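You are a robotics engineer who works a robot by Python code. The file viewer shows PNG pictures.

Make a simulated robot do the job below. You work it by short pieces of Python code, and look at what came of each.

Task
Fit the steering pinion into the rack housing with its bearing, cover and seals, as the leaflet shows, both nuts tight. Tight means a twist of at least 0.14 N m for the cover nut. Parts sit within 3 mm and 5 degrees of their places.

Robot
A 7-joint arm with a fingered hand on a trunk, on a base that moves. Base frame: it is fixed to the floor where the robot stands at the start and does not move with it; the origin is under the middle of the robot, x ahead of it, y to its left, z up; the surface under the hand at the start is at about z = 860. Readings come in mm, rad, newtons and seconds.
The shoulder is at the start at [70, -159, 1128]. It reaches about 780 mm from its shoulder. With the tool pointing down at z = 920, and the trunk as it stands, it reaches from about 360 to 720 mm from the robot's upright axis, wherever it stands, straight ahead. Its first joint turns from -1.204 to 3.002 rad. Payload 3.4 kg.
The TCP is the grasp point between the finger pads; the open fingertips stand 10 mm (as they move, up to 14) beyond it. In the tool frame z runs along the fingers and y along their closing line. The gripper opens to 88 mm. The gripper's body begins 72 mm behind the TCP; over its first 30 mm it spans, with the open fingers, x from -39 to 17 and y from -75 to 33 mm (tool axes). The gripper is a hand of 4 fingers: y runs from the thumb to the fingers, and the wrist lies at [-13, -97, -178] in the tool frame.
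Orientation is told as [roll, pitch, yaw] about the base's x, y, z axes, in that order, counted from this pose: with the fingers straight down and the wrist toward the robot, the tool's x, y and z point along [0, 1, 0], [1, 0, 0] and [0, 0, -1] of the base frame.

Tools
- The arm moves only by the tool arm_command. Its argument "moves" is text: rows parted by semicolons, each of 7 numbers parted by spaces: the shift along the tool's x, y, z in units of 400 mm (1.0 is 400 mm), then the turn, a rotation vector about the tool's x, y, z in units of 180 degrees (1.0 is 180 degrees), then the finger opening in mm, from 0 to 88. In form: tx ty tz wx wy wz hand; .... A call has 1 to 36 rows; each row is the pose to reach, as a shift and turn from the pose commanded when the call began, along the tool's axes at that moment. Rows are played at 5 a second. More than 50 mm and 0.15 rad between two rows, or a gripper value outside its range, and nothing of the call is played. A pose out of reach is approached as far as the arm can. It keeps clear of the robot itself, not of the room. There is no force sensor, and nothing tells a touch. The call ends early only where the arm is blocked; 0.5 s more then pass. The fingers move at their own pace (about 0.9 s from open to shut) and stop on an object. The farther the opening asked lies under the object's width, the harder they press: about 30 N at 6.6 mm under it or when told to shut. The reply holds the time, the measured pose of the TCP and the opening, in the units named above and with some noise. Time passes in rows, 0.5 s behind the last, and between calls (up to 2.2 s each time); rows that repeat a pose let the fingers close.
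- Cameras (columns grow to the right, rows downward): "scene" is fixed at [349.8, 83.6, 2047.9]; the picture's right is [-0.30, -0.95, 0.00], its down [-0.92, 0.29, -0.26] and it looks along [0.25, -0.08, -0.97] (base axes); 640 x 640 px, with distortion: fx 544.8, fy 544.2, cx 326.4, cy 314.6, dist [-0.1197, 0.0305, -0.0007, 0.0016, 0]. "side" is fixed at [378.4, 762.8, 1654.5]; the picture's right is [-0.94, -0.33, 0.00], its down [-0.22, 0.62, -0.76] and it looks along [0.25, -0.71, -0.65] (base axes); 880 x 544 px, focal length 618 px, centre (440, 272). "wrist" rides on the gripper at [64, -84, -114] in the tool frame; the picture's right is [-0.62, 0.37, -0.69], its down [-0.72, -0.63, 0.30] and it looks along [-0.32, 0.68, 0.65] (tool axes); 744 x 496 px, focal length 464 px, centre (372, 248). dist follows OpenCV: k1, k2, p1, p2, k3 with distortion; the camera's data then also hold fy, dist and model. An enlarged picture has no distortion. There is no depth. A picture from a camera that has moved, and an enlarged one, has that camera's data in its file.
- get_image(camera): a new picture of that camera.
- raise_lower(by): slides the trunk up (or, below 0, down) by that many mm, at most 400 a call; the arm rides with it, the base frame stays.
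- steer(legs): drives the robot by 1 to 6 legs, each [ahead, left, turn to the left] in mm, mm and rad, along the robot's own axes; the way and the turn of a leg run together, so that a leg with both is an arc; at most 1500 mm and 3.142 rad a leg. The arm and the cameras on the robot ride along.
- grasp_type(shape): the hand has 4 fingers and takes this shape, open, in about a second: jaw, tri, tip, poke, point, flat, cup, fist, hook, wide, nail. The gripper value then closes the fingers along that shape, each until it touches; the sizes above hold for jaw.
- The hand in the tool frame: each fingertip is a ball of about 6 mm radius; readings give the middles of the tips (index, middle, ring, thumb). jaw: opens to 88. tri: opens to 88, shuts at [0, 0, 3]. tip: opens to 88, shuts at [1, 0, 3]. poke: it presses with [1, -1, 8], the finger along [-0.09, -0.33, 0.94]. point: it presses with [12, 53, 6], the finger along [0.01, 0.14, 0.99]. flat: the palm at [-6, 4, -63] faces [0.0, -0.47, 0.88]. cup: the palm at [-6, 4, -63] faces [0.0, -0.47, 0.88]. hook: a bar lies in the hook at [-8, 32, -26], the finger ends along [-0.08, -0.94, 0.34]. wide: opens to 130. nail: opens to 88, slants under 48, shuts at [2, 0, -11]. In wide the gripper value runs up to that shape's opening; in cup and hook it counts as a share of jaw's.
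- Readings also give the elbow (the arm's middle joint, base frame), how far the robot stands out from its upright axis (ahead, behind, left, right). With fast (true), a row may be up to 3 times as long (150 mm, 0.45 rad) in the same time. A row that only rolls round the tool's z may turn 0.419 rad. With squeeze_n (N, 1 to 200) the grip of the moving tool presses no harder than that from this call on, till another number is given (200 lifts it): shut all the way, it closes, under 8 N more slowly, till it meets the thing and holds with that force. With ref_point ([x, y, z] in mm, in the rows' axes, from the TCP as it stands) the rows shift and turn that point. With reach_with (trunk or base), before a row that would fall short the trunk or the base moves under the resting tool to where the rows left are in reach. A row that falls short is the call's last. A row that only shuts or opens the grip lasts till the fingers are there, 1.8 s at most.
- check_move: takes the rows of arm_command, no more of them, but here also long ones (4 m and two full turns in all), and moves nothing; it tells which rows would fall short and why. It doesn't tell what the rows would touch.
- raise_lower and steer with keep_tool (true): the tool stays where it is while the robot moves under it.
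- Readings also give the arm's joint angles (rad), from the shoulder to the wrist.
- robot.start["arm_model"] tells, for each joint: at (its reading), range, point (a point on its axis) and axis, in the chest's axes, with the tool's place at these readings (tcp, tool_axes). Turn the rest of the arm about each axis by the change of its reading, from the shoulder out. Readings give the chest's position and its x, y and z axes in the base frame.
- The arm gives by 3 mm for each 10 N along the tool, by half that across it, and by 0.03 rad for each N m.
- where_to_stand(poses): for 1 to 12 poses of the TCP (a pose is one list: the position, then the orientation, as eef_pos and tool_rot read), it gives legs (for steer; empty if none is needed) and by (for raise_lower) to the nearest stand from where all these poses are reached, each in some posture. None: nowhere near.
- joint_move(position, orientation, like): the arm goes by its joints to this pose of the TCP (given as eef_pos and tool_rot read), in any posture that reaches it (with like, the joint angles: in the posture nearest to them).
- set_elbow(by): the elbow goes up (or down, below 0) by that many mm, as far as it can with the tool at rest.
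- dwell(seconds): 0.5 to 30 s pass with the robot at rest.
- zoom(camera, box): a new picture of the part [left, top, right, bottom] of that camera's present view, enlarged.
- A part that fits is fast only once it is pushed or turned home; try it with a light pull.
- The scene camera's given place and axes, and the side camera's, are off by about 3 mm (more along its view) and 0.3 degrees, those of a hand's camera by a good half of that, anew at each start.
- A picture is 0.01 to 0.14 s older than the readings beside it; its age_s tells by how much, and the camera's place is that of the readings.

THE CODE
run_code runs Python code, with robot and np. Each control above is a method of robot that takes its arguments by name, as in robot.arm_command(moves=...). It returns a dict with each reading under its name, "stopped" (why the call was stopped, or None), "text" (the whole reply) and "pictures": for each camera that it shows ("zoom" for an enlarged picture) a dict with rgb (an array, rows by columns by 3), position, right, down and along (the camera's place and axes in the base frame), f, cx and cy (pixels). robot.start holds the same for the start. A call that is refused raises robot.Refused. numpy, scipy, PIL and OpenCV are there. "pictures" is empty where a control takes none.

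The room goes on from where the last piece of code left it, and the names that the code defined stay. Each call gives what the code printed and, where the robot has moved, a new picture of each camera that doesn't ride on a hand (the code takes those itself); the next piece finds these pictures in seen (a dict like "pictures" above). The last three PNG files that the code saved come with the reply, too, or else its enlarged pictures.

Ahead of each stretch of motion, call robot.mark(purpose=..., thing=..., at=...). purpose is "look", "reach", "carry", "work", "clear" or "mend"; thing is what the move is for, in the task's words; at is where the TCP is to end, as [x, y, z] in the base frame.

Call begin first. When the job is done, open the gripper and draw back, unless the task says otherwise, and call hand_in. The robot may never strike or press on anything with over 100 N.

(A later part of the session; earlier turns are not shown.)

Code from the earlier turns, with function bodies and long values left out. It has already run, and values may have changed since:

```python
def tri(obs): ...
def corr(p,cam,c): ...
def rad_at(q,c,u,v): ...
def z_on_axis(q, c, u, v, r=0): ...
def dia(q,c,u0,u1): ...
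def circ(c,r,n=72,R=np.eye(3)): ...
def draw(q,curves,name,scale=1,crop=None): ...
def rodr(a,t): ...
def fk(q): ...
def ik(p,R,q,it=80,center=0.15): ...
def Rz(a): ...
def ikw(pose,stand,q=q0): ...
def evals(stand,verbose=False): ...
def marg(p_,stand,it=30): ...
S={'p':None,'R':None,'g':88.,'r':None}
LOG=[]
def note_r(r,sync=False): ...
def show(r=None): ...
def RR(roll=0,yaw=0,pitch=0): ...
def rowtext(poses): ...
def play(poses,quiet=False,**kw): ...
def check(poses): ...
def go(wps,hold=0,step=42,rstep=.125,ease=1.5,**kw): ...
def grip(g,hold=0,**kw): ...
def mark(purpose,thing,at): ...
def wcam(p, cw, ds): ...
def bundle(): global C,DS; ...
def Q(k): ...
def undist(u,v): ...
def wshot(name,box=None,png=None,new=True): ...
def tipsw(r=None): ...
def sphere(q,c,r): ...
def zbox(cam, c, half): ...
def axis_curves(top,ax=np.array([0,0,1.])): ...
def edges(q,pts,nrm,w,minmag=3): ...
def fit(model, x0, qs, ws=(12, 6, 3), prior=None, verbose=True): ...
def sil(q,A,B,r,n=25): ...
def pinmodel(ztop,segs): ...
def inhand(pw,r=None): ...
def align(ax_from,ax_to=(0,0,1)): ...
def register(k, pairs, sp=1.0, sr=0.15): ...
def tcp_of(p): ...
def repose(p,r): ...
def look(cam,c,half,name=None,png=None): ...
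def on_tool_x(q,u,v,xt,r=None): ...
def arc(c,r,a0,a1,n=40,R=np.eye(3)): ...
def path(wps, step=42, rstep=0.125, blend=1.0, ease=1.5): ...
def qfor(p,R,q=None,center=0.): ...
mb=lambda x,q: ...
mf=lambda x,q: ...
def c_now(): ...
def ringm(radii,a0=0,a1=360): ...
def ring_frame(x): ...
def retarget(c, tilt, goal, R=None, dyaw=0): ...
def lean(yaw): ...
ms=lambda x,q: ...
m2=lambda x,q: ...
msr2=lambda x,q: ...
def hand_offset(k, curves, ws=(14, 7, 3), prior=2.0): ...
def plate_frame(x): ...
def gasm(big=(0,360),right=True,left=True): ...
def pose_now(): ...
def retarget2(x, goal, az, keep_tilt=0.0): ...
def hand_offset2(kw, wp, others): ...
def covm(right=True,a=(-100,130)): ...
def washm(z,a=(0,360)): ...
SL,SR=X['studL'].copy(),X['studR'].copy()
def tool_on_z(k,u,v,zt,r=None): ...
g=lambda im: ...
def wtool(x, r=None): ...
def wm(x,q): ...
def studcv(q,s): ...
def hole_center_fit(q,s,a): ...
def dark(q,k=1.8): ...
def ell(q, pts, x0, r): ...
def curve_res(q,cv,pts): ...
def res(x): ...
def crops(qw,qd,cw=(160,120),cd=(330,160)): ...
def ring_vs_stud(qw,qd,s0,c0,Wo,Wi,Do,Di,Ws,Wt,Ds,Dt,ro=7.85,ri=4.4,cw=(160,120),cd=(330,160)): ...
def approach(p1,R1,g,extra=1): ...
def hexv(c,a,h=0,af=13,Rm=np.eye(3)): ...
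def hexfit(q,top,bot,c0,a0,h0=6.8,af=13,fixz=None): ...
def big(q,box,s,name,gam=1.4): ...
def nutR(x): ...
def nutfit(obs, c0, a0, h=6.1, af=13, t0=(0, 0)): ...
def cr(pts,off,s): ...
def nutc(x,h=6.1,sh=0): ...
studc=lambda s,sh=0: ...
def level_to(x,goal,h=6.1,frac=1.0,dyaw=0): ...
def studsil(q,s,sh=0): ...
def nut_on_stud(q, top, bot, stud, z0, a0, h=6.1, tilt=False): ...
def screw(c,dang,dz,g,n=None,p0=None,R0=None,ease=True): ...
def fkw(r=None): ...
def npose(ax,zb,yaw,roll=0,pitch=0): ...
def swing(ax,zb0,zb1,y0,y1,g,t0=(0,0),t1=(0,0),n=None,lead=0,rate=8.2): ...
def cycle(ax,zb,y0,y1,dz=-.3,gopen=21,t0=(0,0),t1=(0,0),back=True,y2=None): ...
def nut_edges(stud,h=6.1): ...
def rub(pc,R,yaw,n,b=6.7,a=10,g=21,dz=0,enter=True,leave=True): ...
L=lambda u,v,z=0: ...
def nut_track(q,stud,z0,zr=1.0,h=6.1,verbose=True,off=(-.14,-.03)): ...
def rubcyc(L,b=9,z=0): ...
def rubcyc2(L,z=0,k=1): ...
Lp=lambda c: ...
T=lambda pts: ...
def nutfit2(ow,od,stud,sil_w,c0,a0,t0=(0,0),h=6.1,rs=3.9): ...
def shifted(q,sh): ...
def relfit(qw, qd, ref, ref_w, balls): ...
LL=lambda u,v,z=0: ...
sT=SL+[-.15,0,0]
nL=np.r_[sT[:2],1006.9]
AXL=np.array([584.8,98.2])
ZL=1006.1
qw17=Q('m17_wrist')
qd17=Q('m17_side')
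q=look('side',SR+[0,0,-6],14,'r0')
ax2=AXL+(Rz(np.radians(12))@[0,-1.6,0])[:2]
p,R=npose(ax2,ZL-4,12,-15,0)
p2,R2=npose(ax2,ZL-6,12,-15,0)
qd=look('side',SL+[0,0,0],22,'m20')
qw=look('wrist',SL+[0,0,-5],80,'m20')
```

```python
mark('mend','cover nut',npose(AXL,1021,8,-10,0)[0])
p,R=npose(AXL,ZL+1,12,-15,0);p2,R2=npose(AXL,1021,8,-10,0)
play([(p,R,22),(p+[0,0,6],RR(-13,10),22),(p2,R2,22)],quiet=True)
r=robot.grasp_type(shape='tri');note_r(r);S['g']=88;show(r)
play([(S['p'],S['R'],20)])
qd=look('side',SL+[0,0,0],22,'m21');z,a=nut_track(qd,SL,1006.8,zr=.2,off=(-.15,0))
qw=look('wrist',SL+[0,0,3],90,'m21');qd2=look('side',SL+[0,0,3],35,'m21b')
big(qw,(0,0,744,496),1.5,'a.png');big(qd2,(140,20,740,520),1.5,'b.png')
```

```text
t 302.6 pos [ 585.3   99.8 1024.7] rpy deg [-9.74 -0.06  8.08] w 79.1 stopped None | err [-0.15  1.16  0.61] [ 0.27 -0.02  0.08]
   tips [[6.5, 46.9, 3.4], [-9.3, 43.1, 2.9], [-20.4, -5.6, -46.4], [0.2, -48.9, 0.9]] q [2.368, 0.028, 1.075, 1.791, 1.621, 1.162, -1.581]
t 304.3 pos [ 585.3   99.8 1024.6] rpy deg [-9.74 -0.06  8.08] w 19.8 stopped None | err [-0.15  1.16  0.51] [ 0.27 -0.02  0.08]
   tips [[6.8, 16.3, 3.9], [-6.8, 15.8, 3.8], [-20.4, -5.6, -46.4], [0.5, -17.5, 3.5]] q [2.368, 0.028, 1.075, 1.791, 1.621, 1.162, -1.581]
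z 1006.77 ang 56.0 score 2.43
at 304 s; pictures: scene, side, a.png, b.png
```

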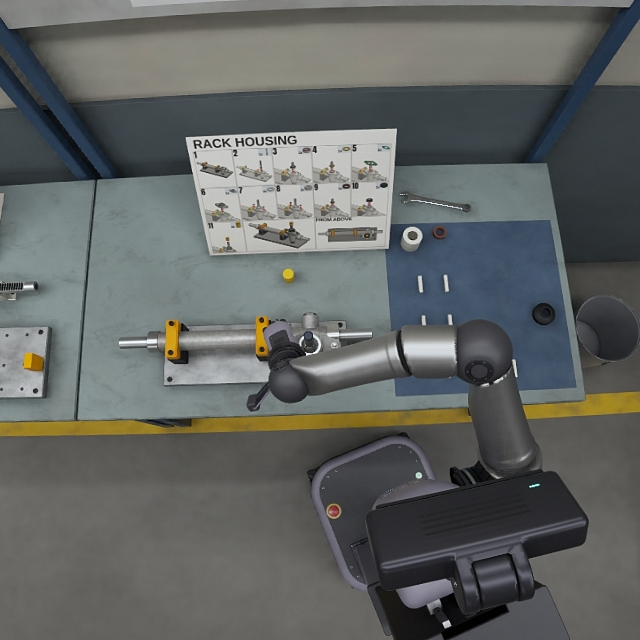

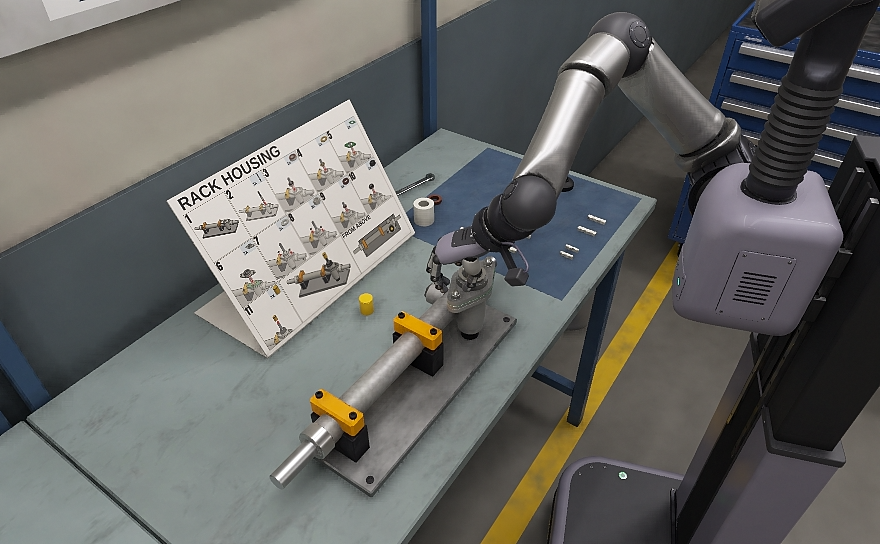

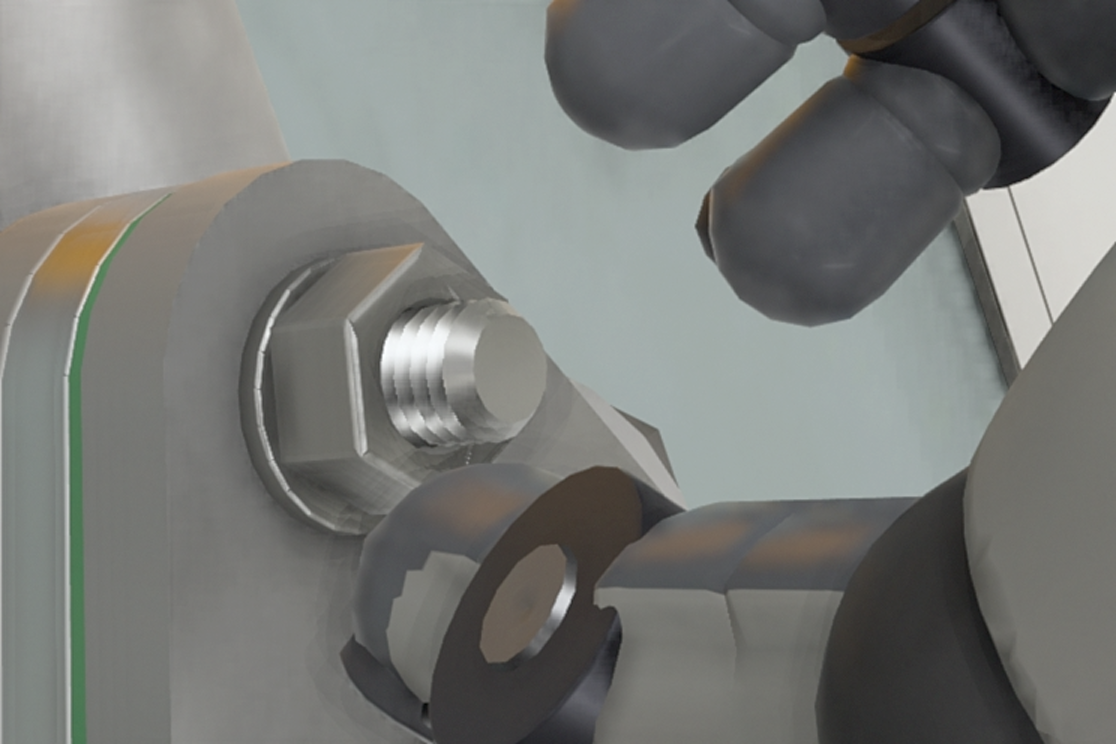

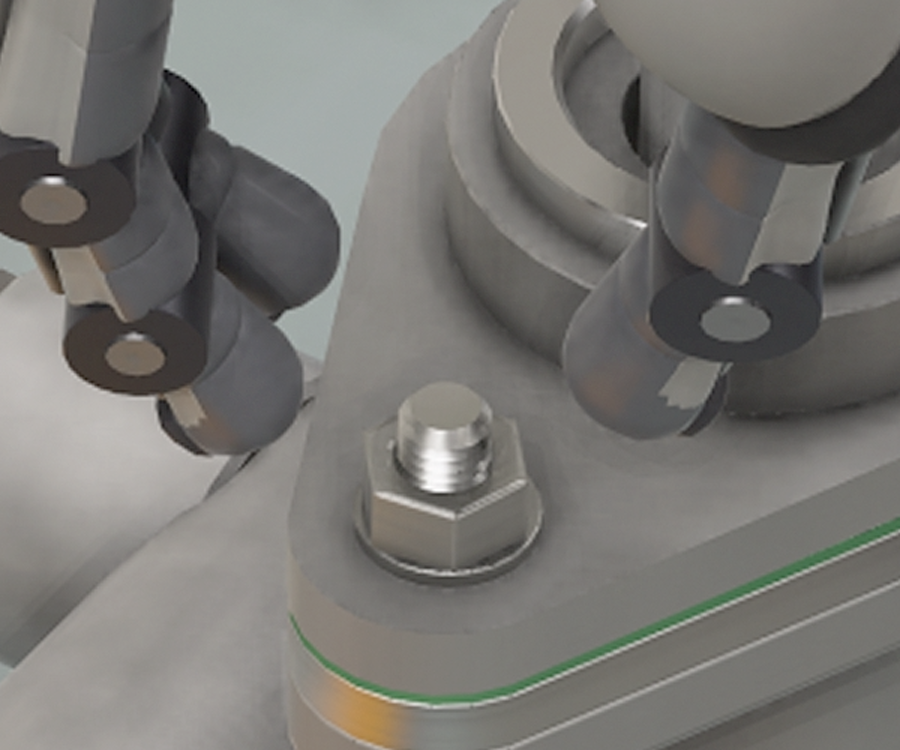

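```python
sb=cr([(238,390),(277,249),(632,372)],(140,20),1.5)
off=relfit(qw,qd2,sT,np.array([510,369])/1.5,[(0,sb[0]),(1,sb[1]),(3,sb[2])]);print('off',off)
Ry=Rz(np.radians(8)).T;Bs=[]
for k,(a,b) in enumerate(zip(cr([(643,52),(812,220),(495,603)],(0,0),1.5),sb)):
    c,e=tri([(shifted(qw,off),*a),(qd2,*b)]);Bs.append(c);print(Ry@(c-nL),e,'tool',inhand(c-off),'by reading',Ry@(tipsw()[[0,1,3][k]]+off-nL))
mid=(Bs[0]+Bs[1])/4+Bs[2]/2;print('mid',mid,'cmd',S['p']+S['R']@np.array([.1,-.6,3.6]))
```

```text
off [ 0.04 -2.22 -0.8 ]
[16.03  7.94 12.05] [0.25, 0.25] tool [ 7.42 15.55  3.66] by reading [16.78  7.3  11.93]
[15.35 -5.42 16.07] [0.32, 0.32] tool [-6.44 14.85  1.96] by reading [16.3  -6.09 14.32]
[-15.13  -1.11  12.06] [0.64, 0.64] tool [ -1.47 -15.62   5.15] by reading [-17.01   1.11  13.35]
mid [ 585.29   96.41 1019.96] cmd [ 584.92   98.03 1020.52]
at 304 s; pictures: none, as the robot has not moved
```

```python
NA=np.array([0.1,1.0,3.4]);AXL=np.array([584.8,97.3])
mark('work','cover nut',npose(AXL,1003,-40,-8,0)[0])
A=lambda z,yaw=9,roll=-8:npose(AXL,z,yaw,roll,0)
play([(*A(1015,9,-9),20),(*A(1008),20),(*A(1005.5),20),(*A(1005.5),3),(*A(1002),3)],squeeze_n=200)
print(fkw()[0]-S['p'])
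qd=look('side',SL+[0,0,0],22,'m22');z,a=nut_track(qd,SL,1006.8,zr=.1,off=(-.15,0))
qw=look('wrist',SL+[0,0,-5],80,'m22')
big(qd,(240,120,640,460),2,'b.png');big(qw,(0,0,744,496),1.5,'c.png')
```

```text
t 306.3 pos [ 583.2   98.4 1009.9] rpy deg [-8.02 -0.46  9.  ] w 8.2 stopped None | err [-0.55  0.89  4.52] [ 0.05 -0.46 -0.  ]
   tips [[7.7, 5.7, 2.6], [-8.0, 6.1, 1.6], [-20.9, -6.2, -48.4], [0.1, -3.7, -0.4]] q [2.365, 0.035, 1.042, 1.833, 1.581, 1.096, -1.531]
[ 0.47 -0.82  5.36]
z 1006.54 ang 41.5 score 1.74
at 306 s; pictures: scene, side, b.png, c.png
```

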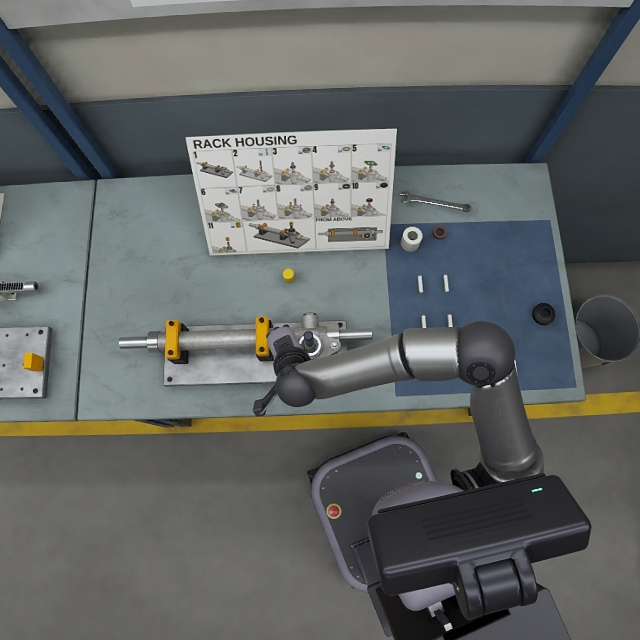

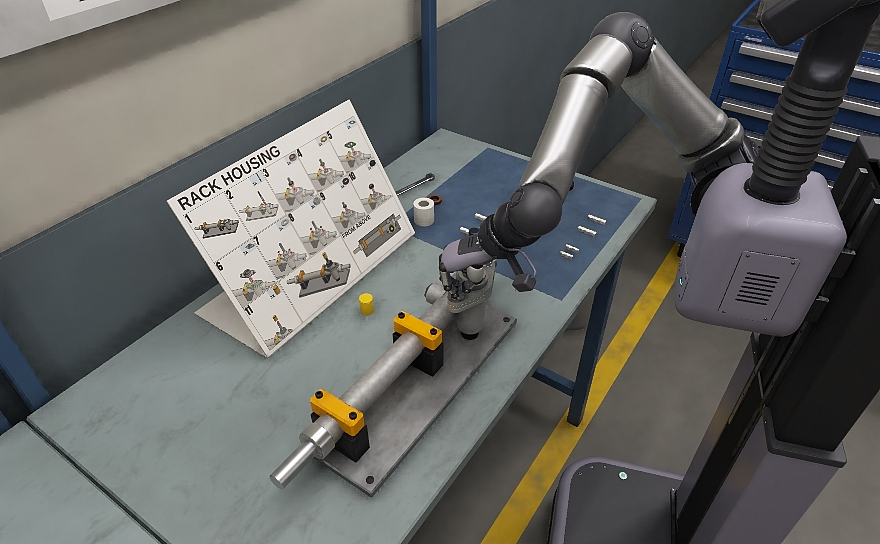

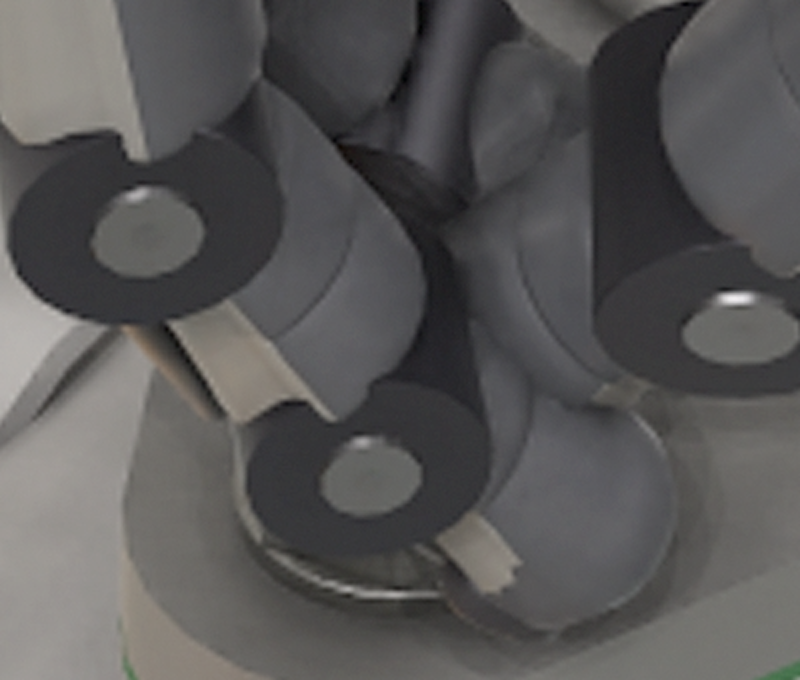

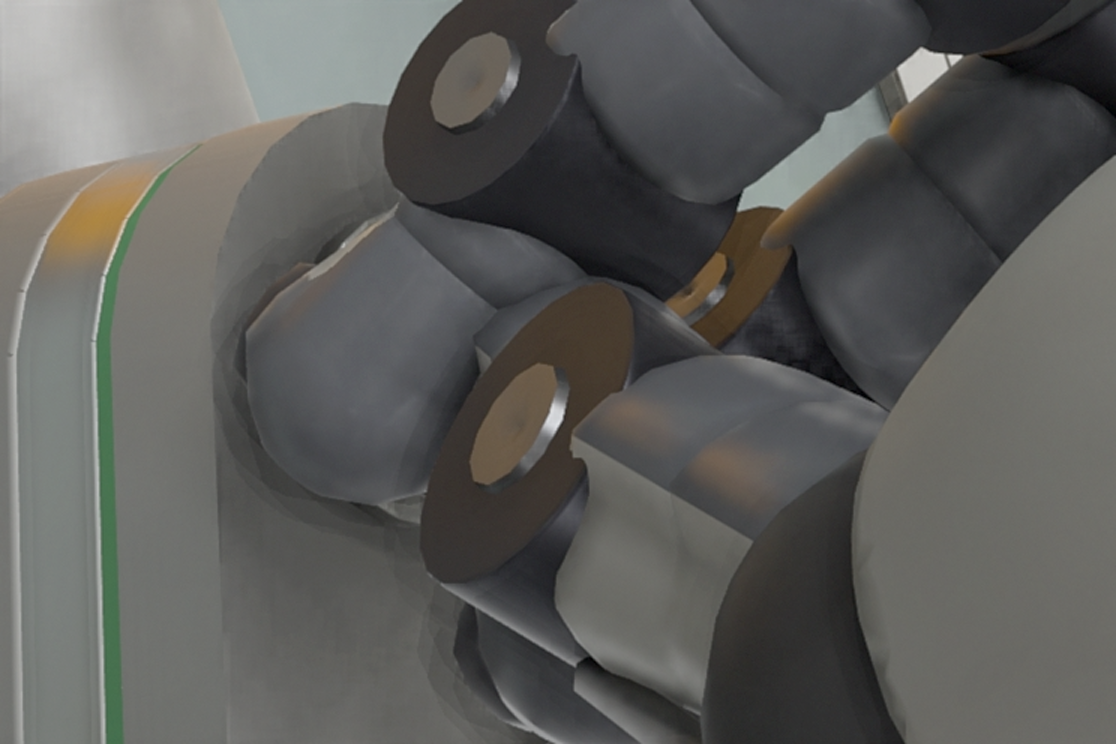

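```python
mark('mend','cover nut',A(1021)[0])
play([(*A(1007),24),(*A(1007.5),24),(*A(1008),24),(*A(1015,9,-10),24)],quiet=True)
r=robot.grasp_type(shape='nail');note_r(r);S['g']=88;show(r)
qd=look('side',SL+[0,0,0],22,'m23');z,a=nut_track(qd,SL,1006.8,zr=.3,off=(-.15,0))
qw=look('wrist',SL+[0,0,-3],90,'m23');qd2=look('side',SL+[0,0,3],45,'m23b')
big(qw,(0,0,744,496),1.5,'a.png');big(qd2,(140,20,740,520),1.5,'b.png')
```

```text
t 308.9 pos [ 583.1   97.7 1017.6] rpy deg [-9.85 -0.23  9.11] w 76.1 stopped None | err [-0.64  0.07 -0.77] [ 0.18 -0.2   0.11]
   tips [[0.7, 49.2, 2.2], [-7.9, -2.3, -36.9], [-21.0, -6.3, -45.9], [-0.3, -49.2, 2.5]] q [2.379, 0.028, 1.056, 1.817, 1.611, 1.127, -1.573]
z 1006.78 ang 53.0 score 2.44
at 310 s; pictures: scene, side, a.png, b.png
```

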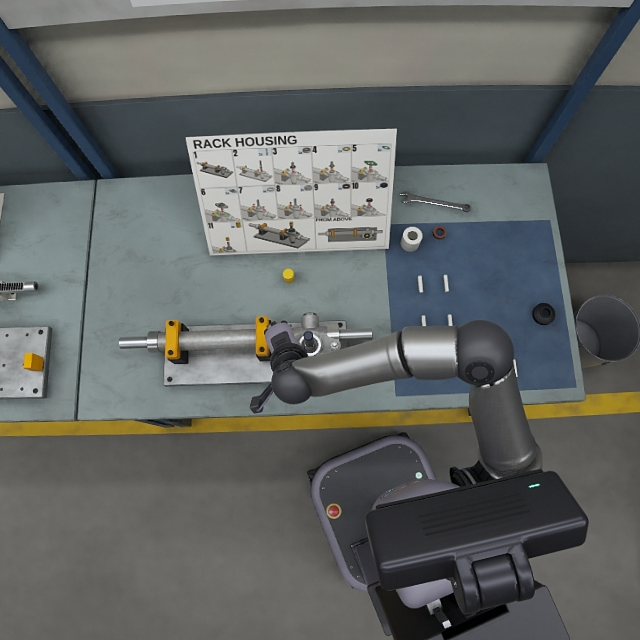

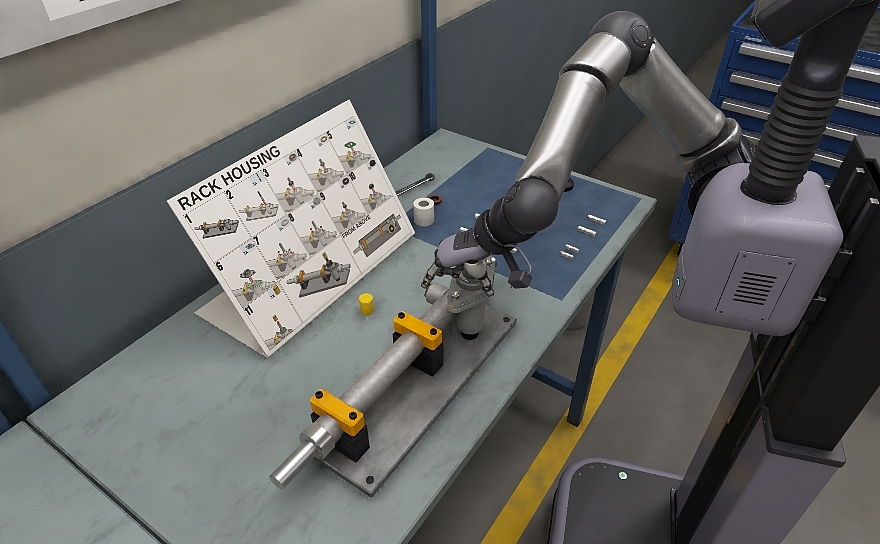

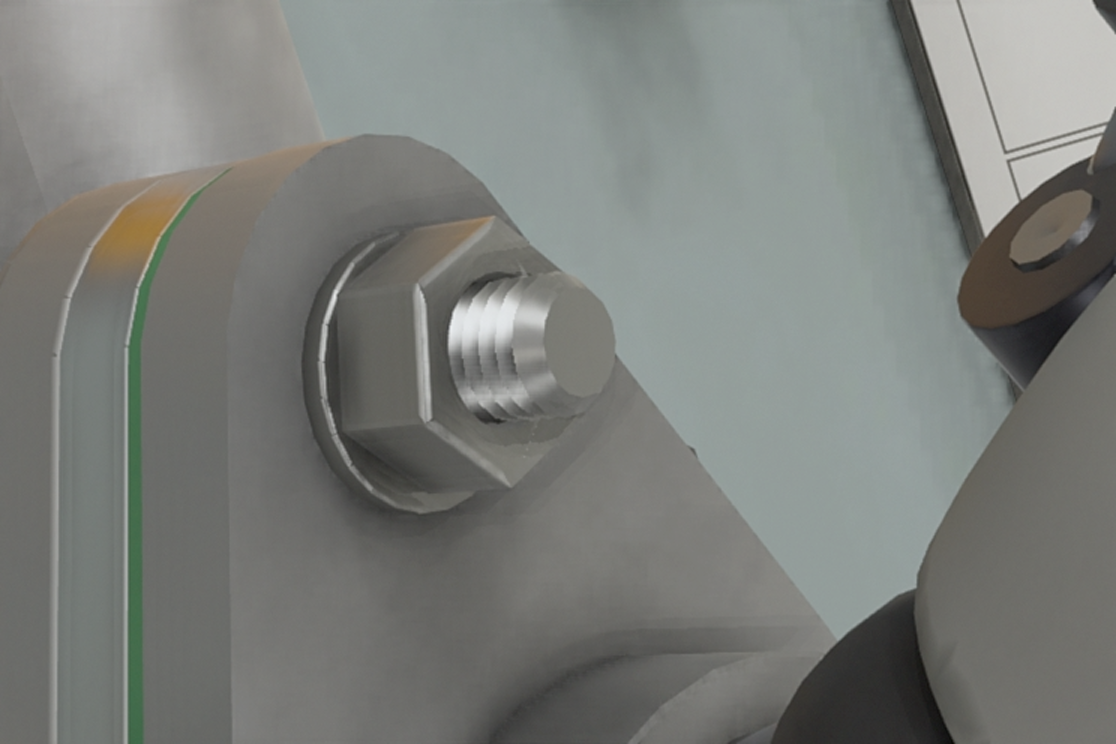

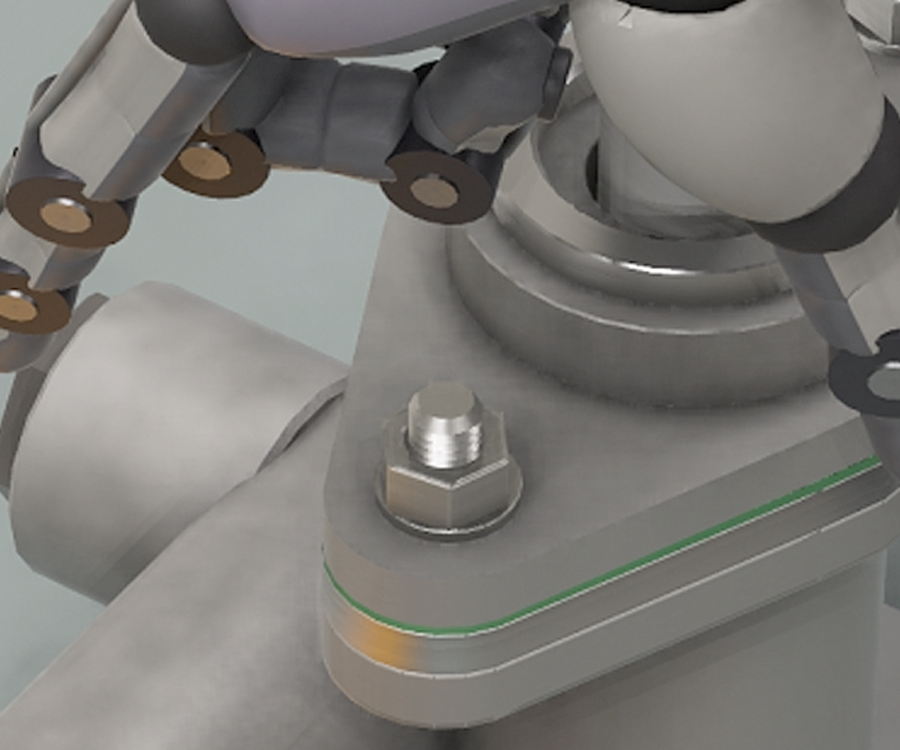

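```python
NA=np.array([2.1,-1.8,-11.5]);AXL=np.array([584.8,97.9])
A=lambda z,yaw=20,roll=-13,pitch=-2:npose(AXL,z,yaw,roll,pitch)
mark('reach','cover nut',A(1009.3)[0])
play([(S['p'],S['R'],21)],quiet=True)
ps=path([(A(1020)[0],A(1020)[1],21,12),(A(1009.6)[0],None,21,8)],ease=1);check(ps);play(ps)
print(fkw()[0]-S['p'])
qw=look('wrist',SL+[0,0,-4],80,'m24');qd2=look('side',SL+[0,0,-3],30,'m24b')
big(qw,(0,0,744,496),1.5,'a.png');big(qd2,(140,20,740,520),1.5,'b.png')
```

```text
every row is in reach
fingertips at the last pose, as now bent (base frame): [[601.0, 104.0, 1008.0], [583.0, 95.0, 1037.0], [584.0, 82.0, 1047.0], [570.0, 93.0, 1009.0]]
t 313.7 pos [588.3  93.3 998.6] rpy deg [-13.06  -2.35  19.88] w 20.6 stopped None | err [-0.13 -0.99 -0.34] [ 0.06 -0.35 -0.12]
   tips [[2.0, 16.0, -9.9], [-6.3, -2.7, -38.3], [-21.0, -6.3, -45.9], [1.5, -17.5, -11.8]] q [2.363, 0.047, 1.011, 1.894, 1.459, 1.025, -1.628]
[-0.93 -1.65  1.06]
at 314 s; pictures: scene, side, a.png, b.png
```

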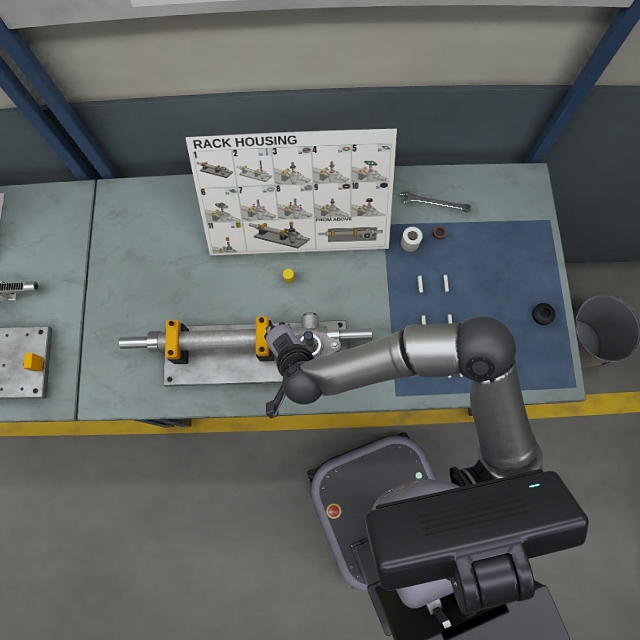

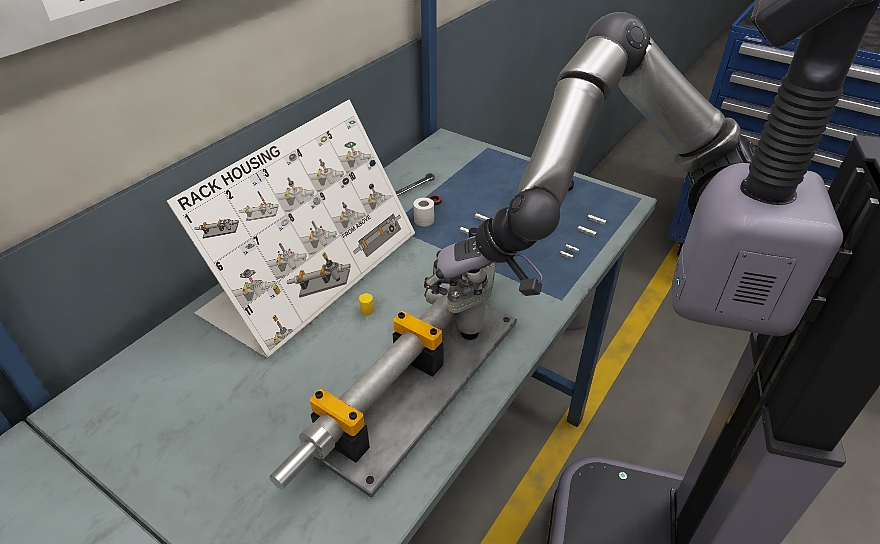

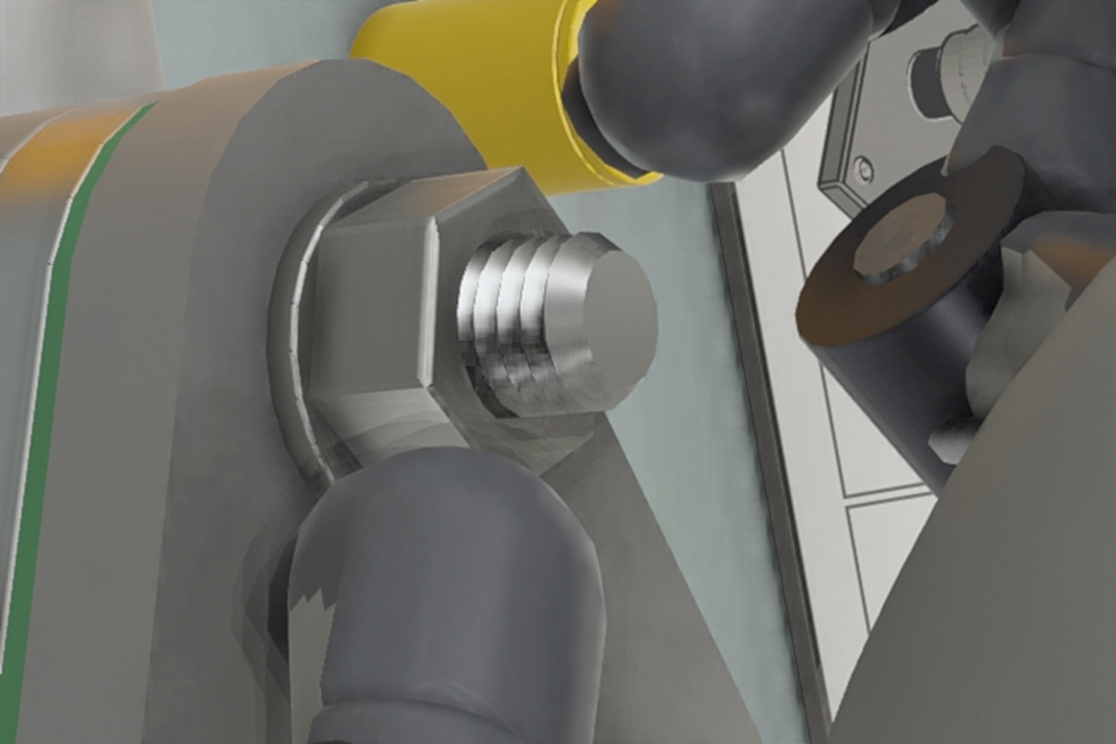

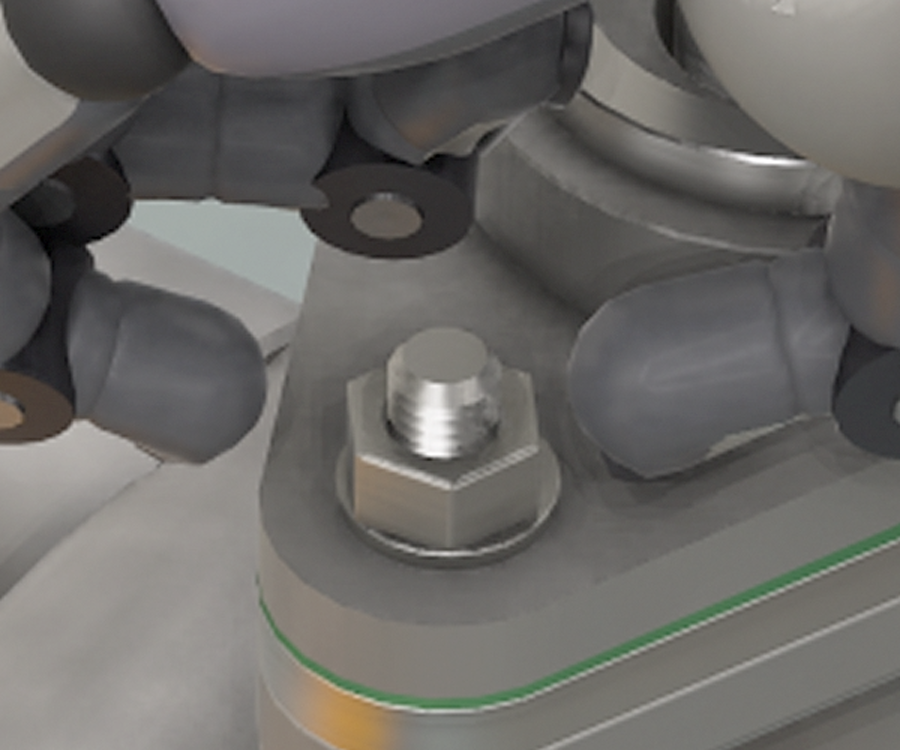

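```python
sb=cr([(190,385),(648,380)],(140,20),1.5)
off=relfit(qw,qd2,sT,np.array([621,320])/1.5,[(0,sb[0]),(3,sb[1])]);print('off',off)
Ry=Rz(np.radians(20)).T;nL=np.r_[sT[:2],1006.8]
for k,(a,b) in enumerate(zip(cr([(692,70),(447,603)],(0,0),1.5),sb)):
    c,e=tri([(shifted(qw,off),*a),(qd2,*b)]);print(Ry@(c-nL),e,'tool',inhand(c-off),'by reading',Ry@(tipsw()[[0,3][k]]+off-nL))
```

```text
off [ 1.27 -1.07  0.25]
[17.75 -1.    2.45] [0.11, 0.11] tool [  2.08  15.27 -10.53] by reading [18.5  -1.22  1.89]
[-14.31  -1.17   2.34] [0.03, 0.03] tool [  1.58 -16.76 -11.64] by reading [-15.05  -1.21   2.48]
at 314 s; pictures: none, as the robot has not moved
```

```python
AXL=AXL+(Rz(np.radians(20))@[-.3,1.6,0])[:2]
mark('work','cover nut',A(1005,-30)[0])
play([(*A(1009.2),21),(*A(1009.2),0),(*A(1006.5),0),(*A(1004.5),0)],squeeze_n=12)
print(fkw()[0]-S['p'])
qd=look('side',SL+[0,0,0],22,'m25');z,a=nut_track(qd,SL,1006.8,zr=.1,off=(-.15,0))
qw=look('wrist',SL+[0,0,-5],70,'m25')
big(qd,(240,120,640,460),2.2,'b.png');big(qw,(0,0,744,496),1.5,'c.png')
```

```text
t 315.9 pos [587.2  96.7 997.5] rpy deg [-12.95  -2.52  19.94] w 7.8 stopped None | err [-0.4   1.01  3.66] [ 0.23 -0.47 -0.06]
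   tips [[3.0, 8.9, -10.9], [-7.2, -3.2, -48.5], [-20.9, -5.5, -52.5], [0.5, -13.2, -12.0]] q [2.358, 0.038, 1.011, 1.89, 1.452, 1.025, -1.62]
[-0.3  -0.65  4.16]
z 1006.66 ang 53.5 score 1.68
at 316 s; pictures: scene, side, b.png, c.png
```

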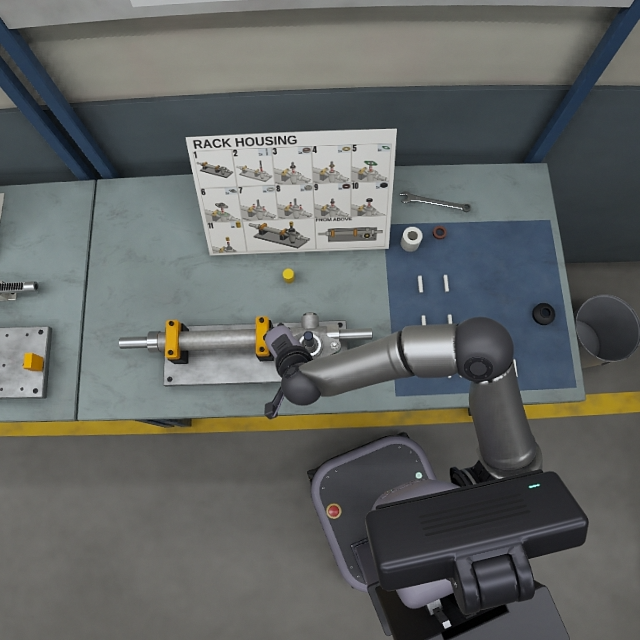

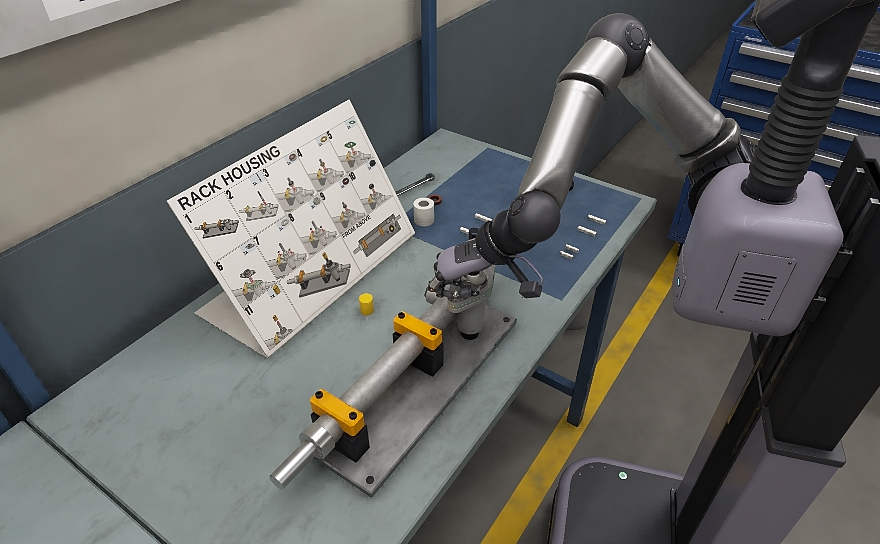

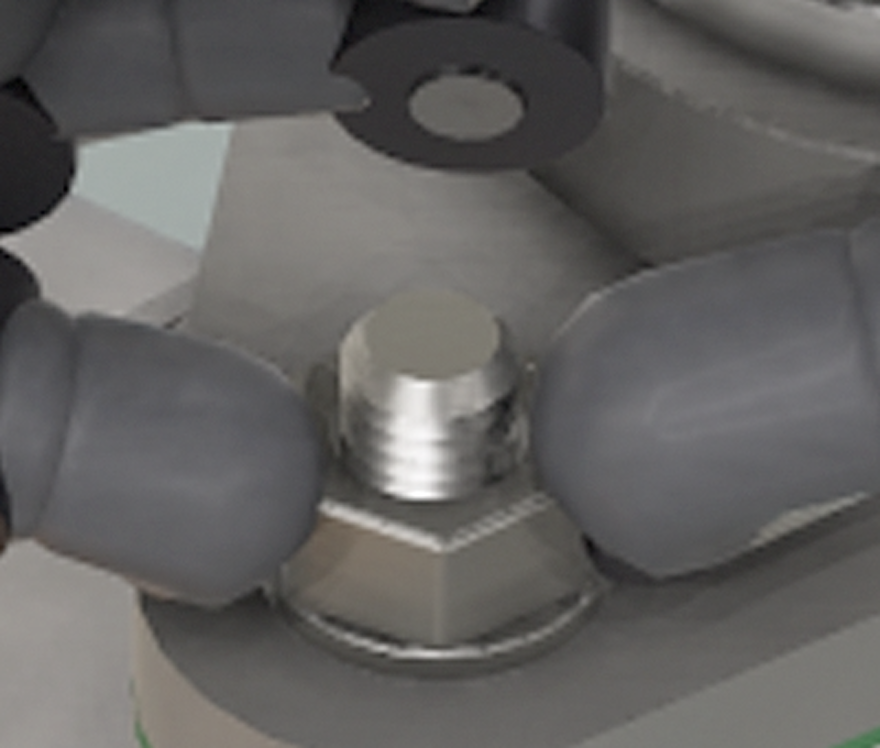

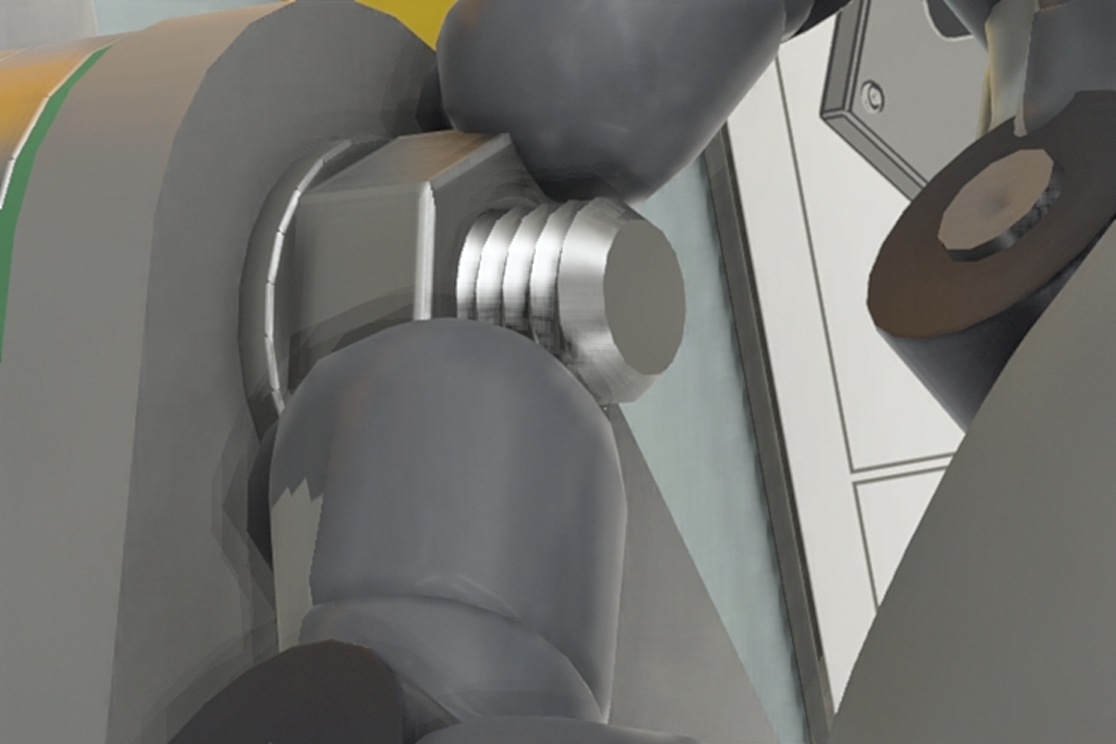

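```python
play(swing(AXL,1003.5,1002.8,20,-12,0,(-13,-2),(-11,-2),rate=8.3),squeeze_n=18)
print(fkw()[0]-S['p'])
qd=look('side',SL+[0,0,0],22,'m26');z,a=nut_track(qd,SL,1006.7,zr=.15,off=(-.15,0))
qw=look('wrist',SL+[0,0,-5],70,'m26')
big(qd,(240,120,640,460),2.2,'b.png');big(qw,(0,0,744,496),1.5,'c.png')
```

```text
t 317.7 pos [585.9  99.2 995.4] rpy deg [-10.83  -2.41 -11.69] w 6.5 stopped None | err [0.68 4.51 3.42] [ 0.08 -0.43  0.32]
   tips [[3.7, 6.3, -11.7], [-7.5, -2.1, -49.0], [-20.6, -4.1, -54.7], [1.1, -10.2, -13.2]] q [2.33, -0.136, 1.016, 1.672, 1.703, 1.316, -1.3]
[1.24 0.37 5.02]
z 1006.64 ang 44.5 score 1.49
at 318 s; pictures: scene, side, b.png, c.png
```

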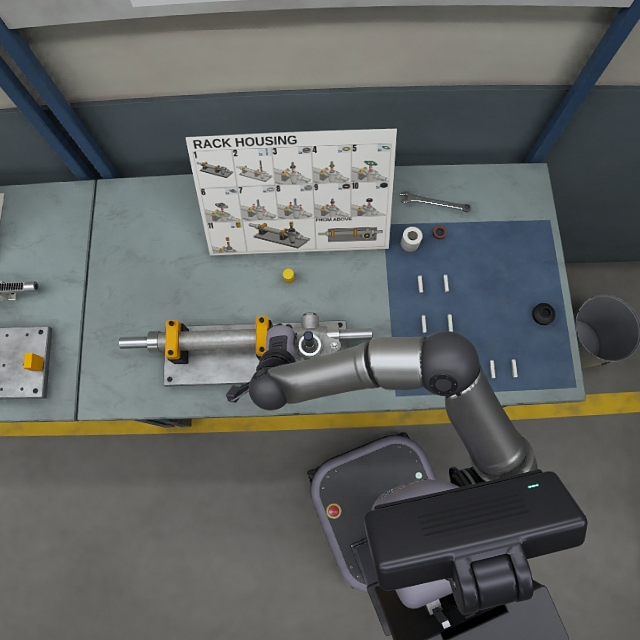

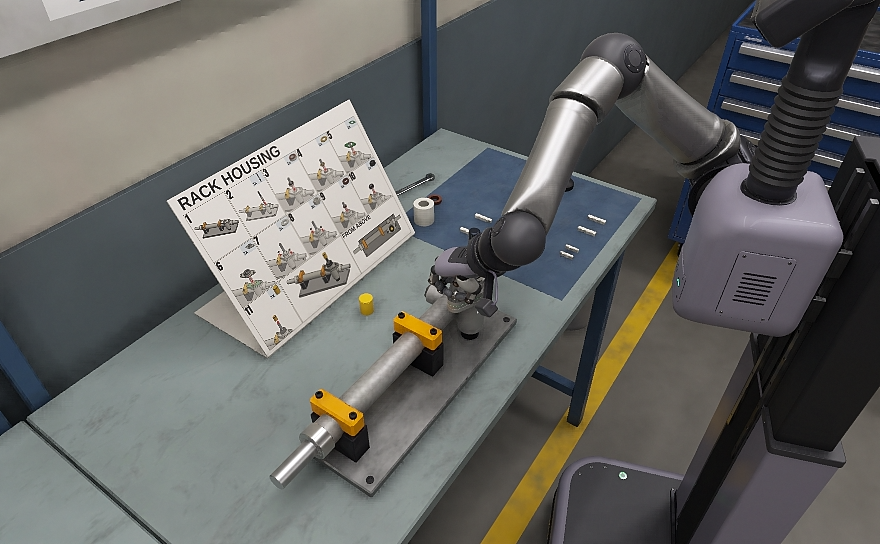

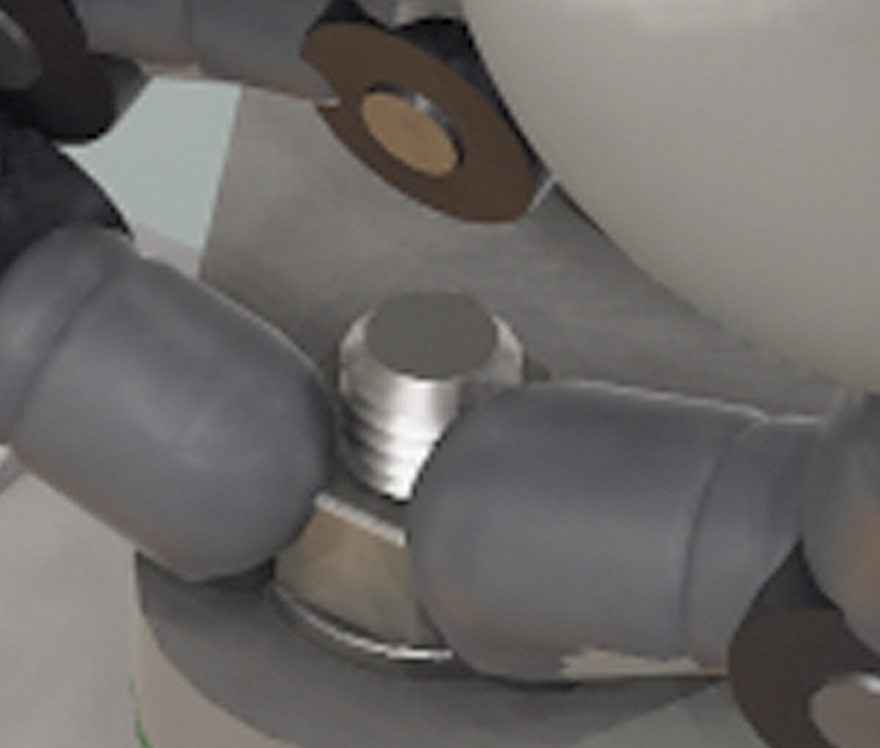

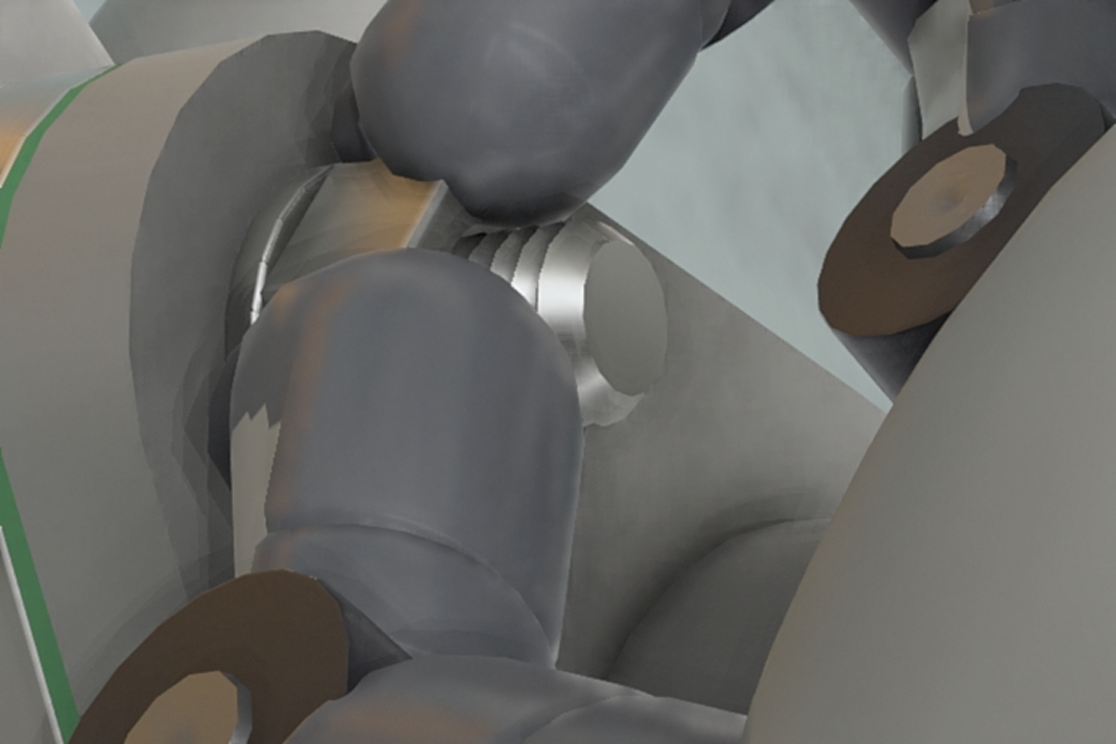

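```python
AXL=AXL+(Rz(np.radians(15))@[0,-1.1,0])[:2]
ps=[(*A(1008,-12,-11),21),(*A(1009,-12,-11),21)]+swing(AXL,1009.2,1009.2,-12,14,21,(-11,-2),(-11.5,-2),rate=8.3)
play(ps,quiet=True)
qd=look('side',SL+[0,0,0],22,'m27');z,a=nut_track(qd,SL,1006.7,zr=.15,off=(-.15,0))
qw=look('wrist',SL+[0,0,-4],80,'m27');qd2=look('side',SL+[0,0,-3],30,'m27b')
big(qw,(0,0,744,496),1.5,'a.png');big(qd2,(140,20,740,520),1.5,'b.png');show()
```

```text
z 1006.83 ang 51.0 score 2.79
t 319.6 pos [587.6  94.7 998. ] rpy deg [-11.4   -2.29  14.15] w 21.7 stopped None | err [ 0.18  0.16 -0.42] [ 0.17 -0.26  0.16]
   tips [[2.0, 16.9, -10.9], [-7.3, -3.0, -40.0], [-21.1, -6.5, -47.2], [2.1, -16.8, -10.6]] q [2.354, 0.028, 1.021, 1.871, 1.487, 1.077, -1.55]
at 320 s; pictures: scene, side, a.png, b.png
```

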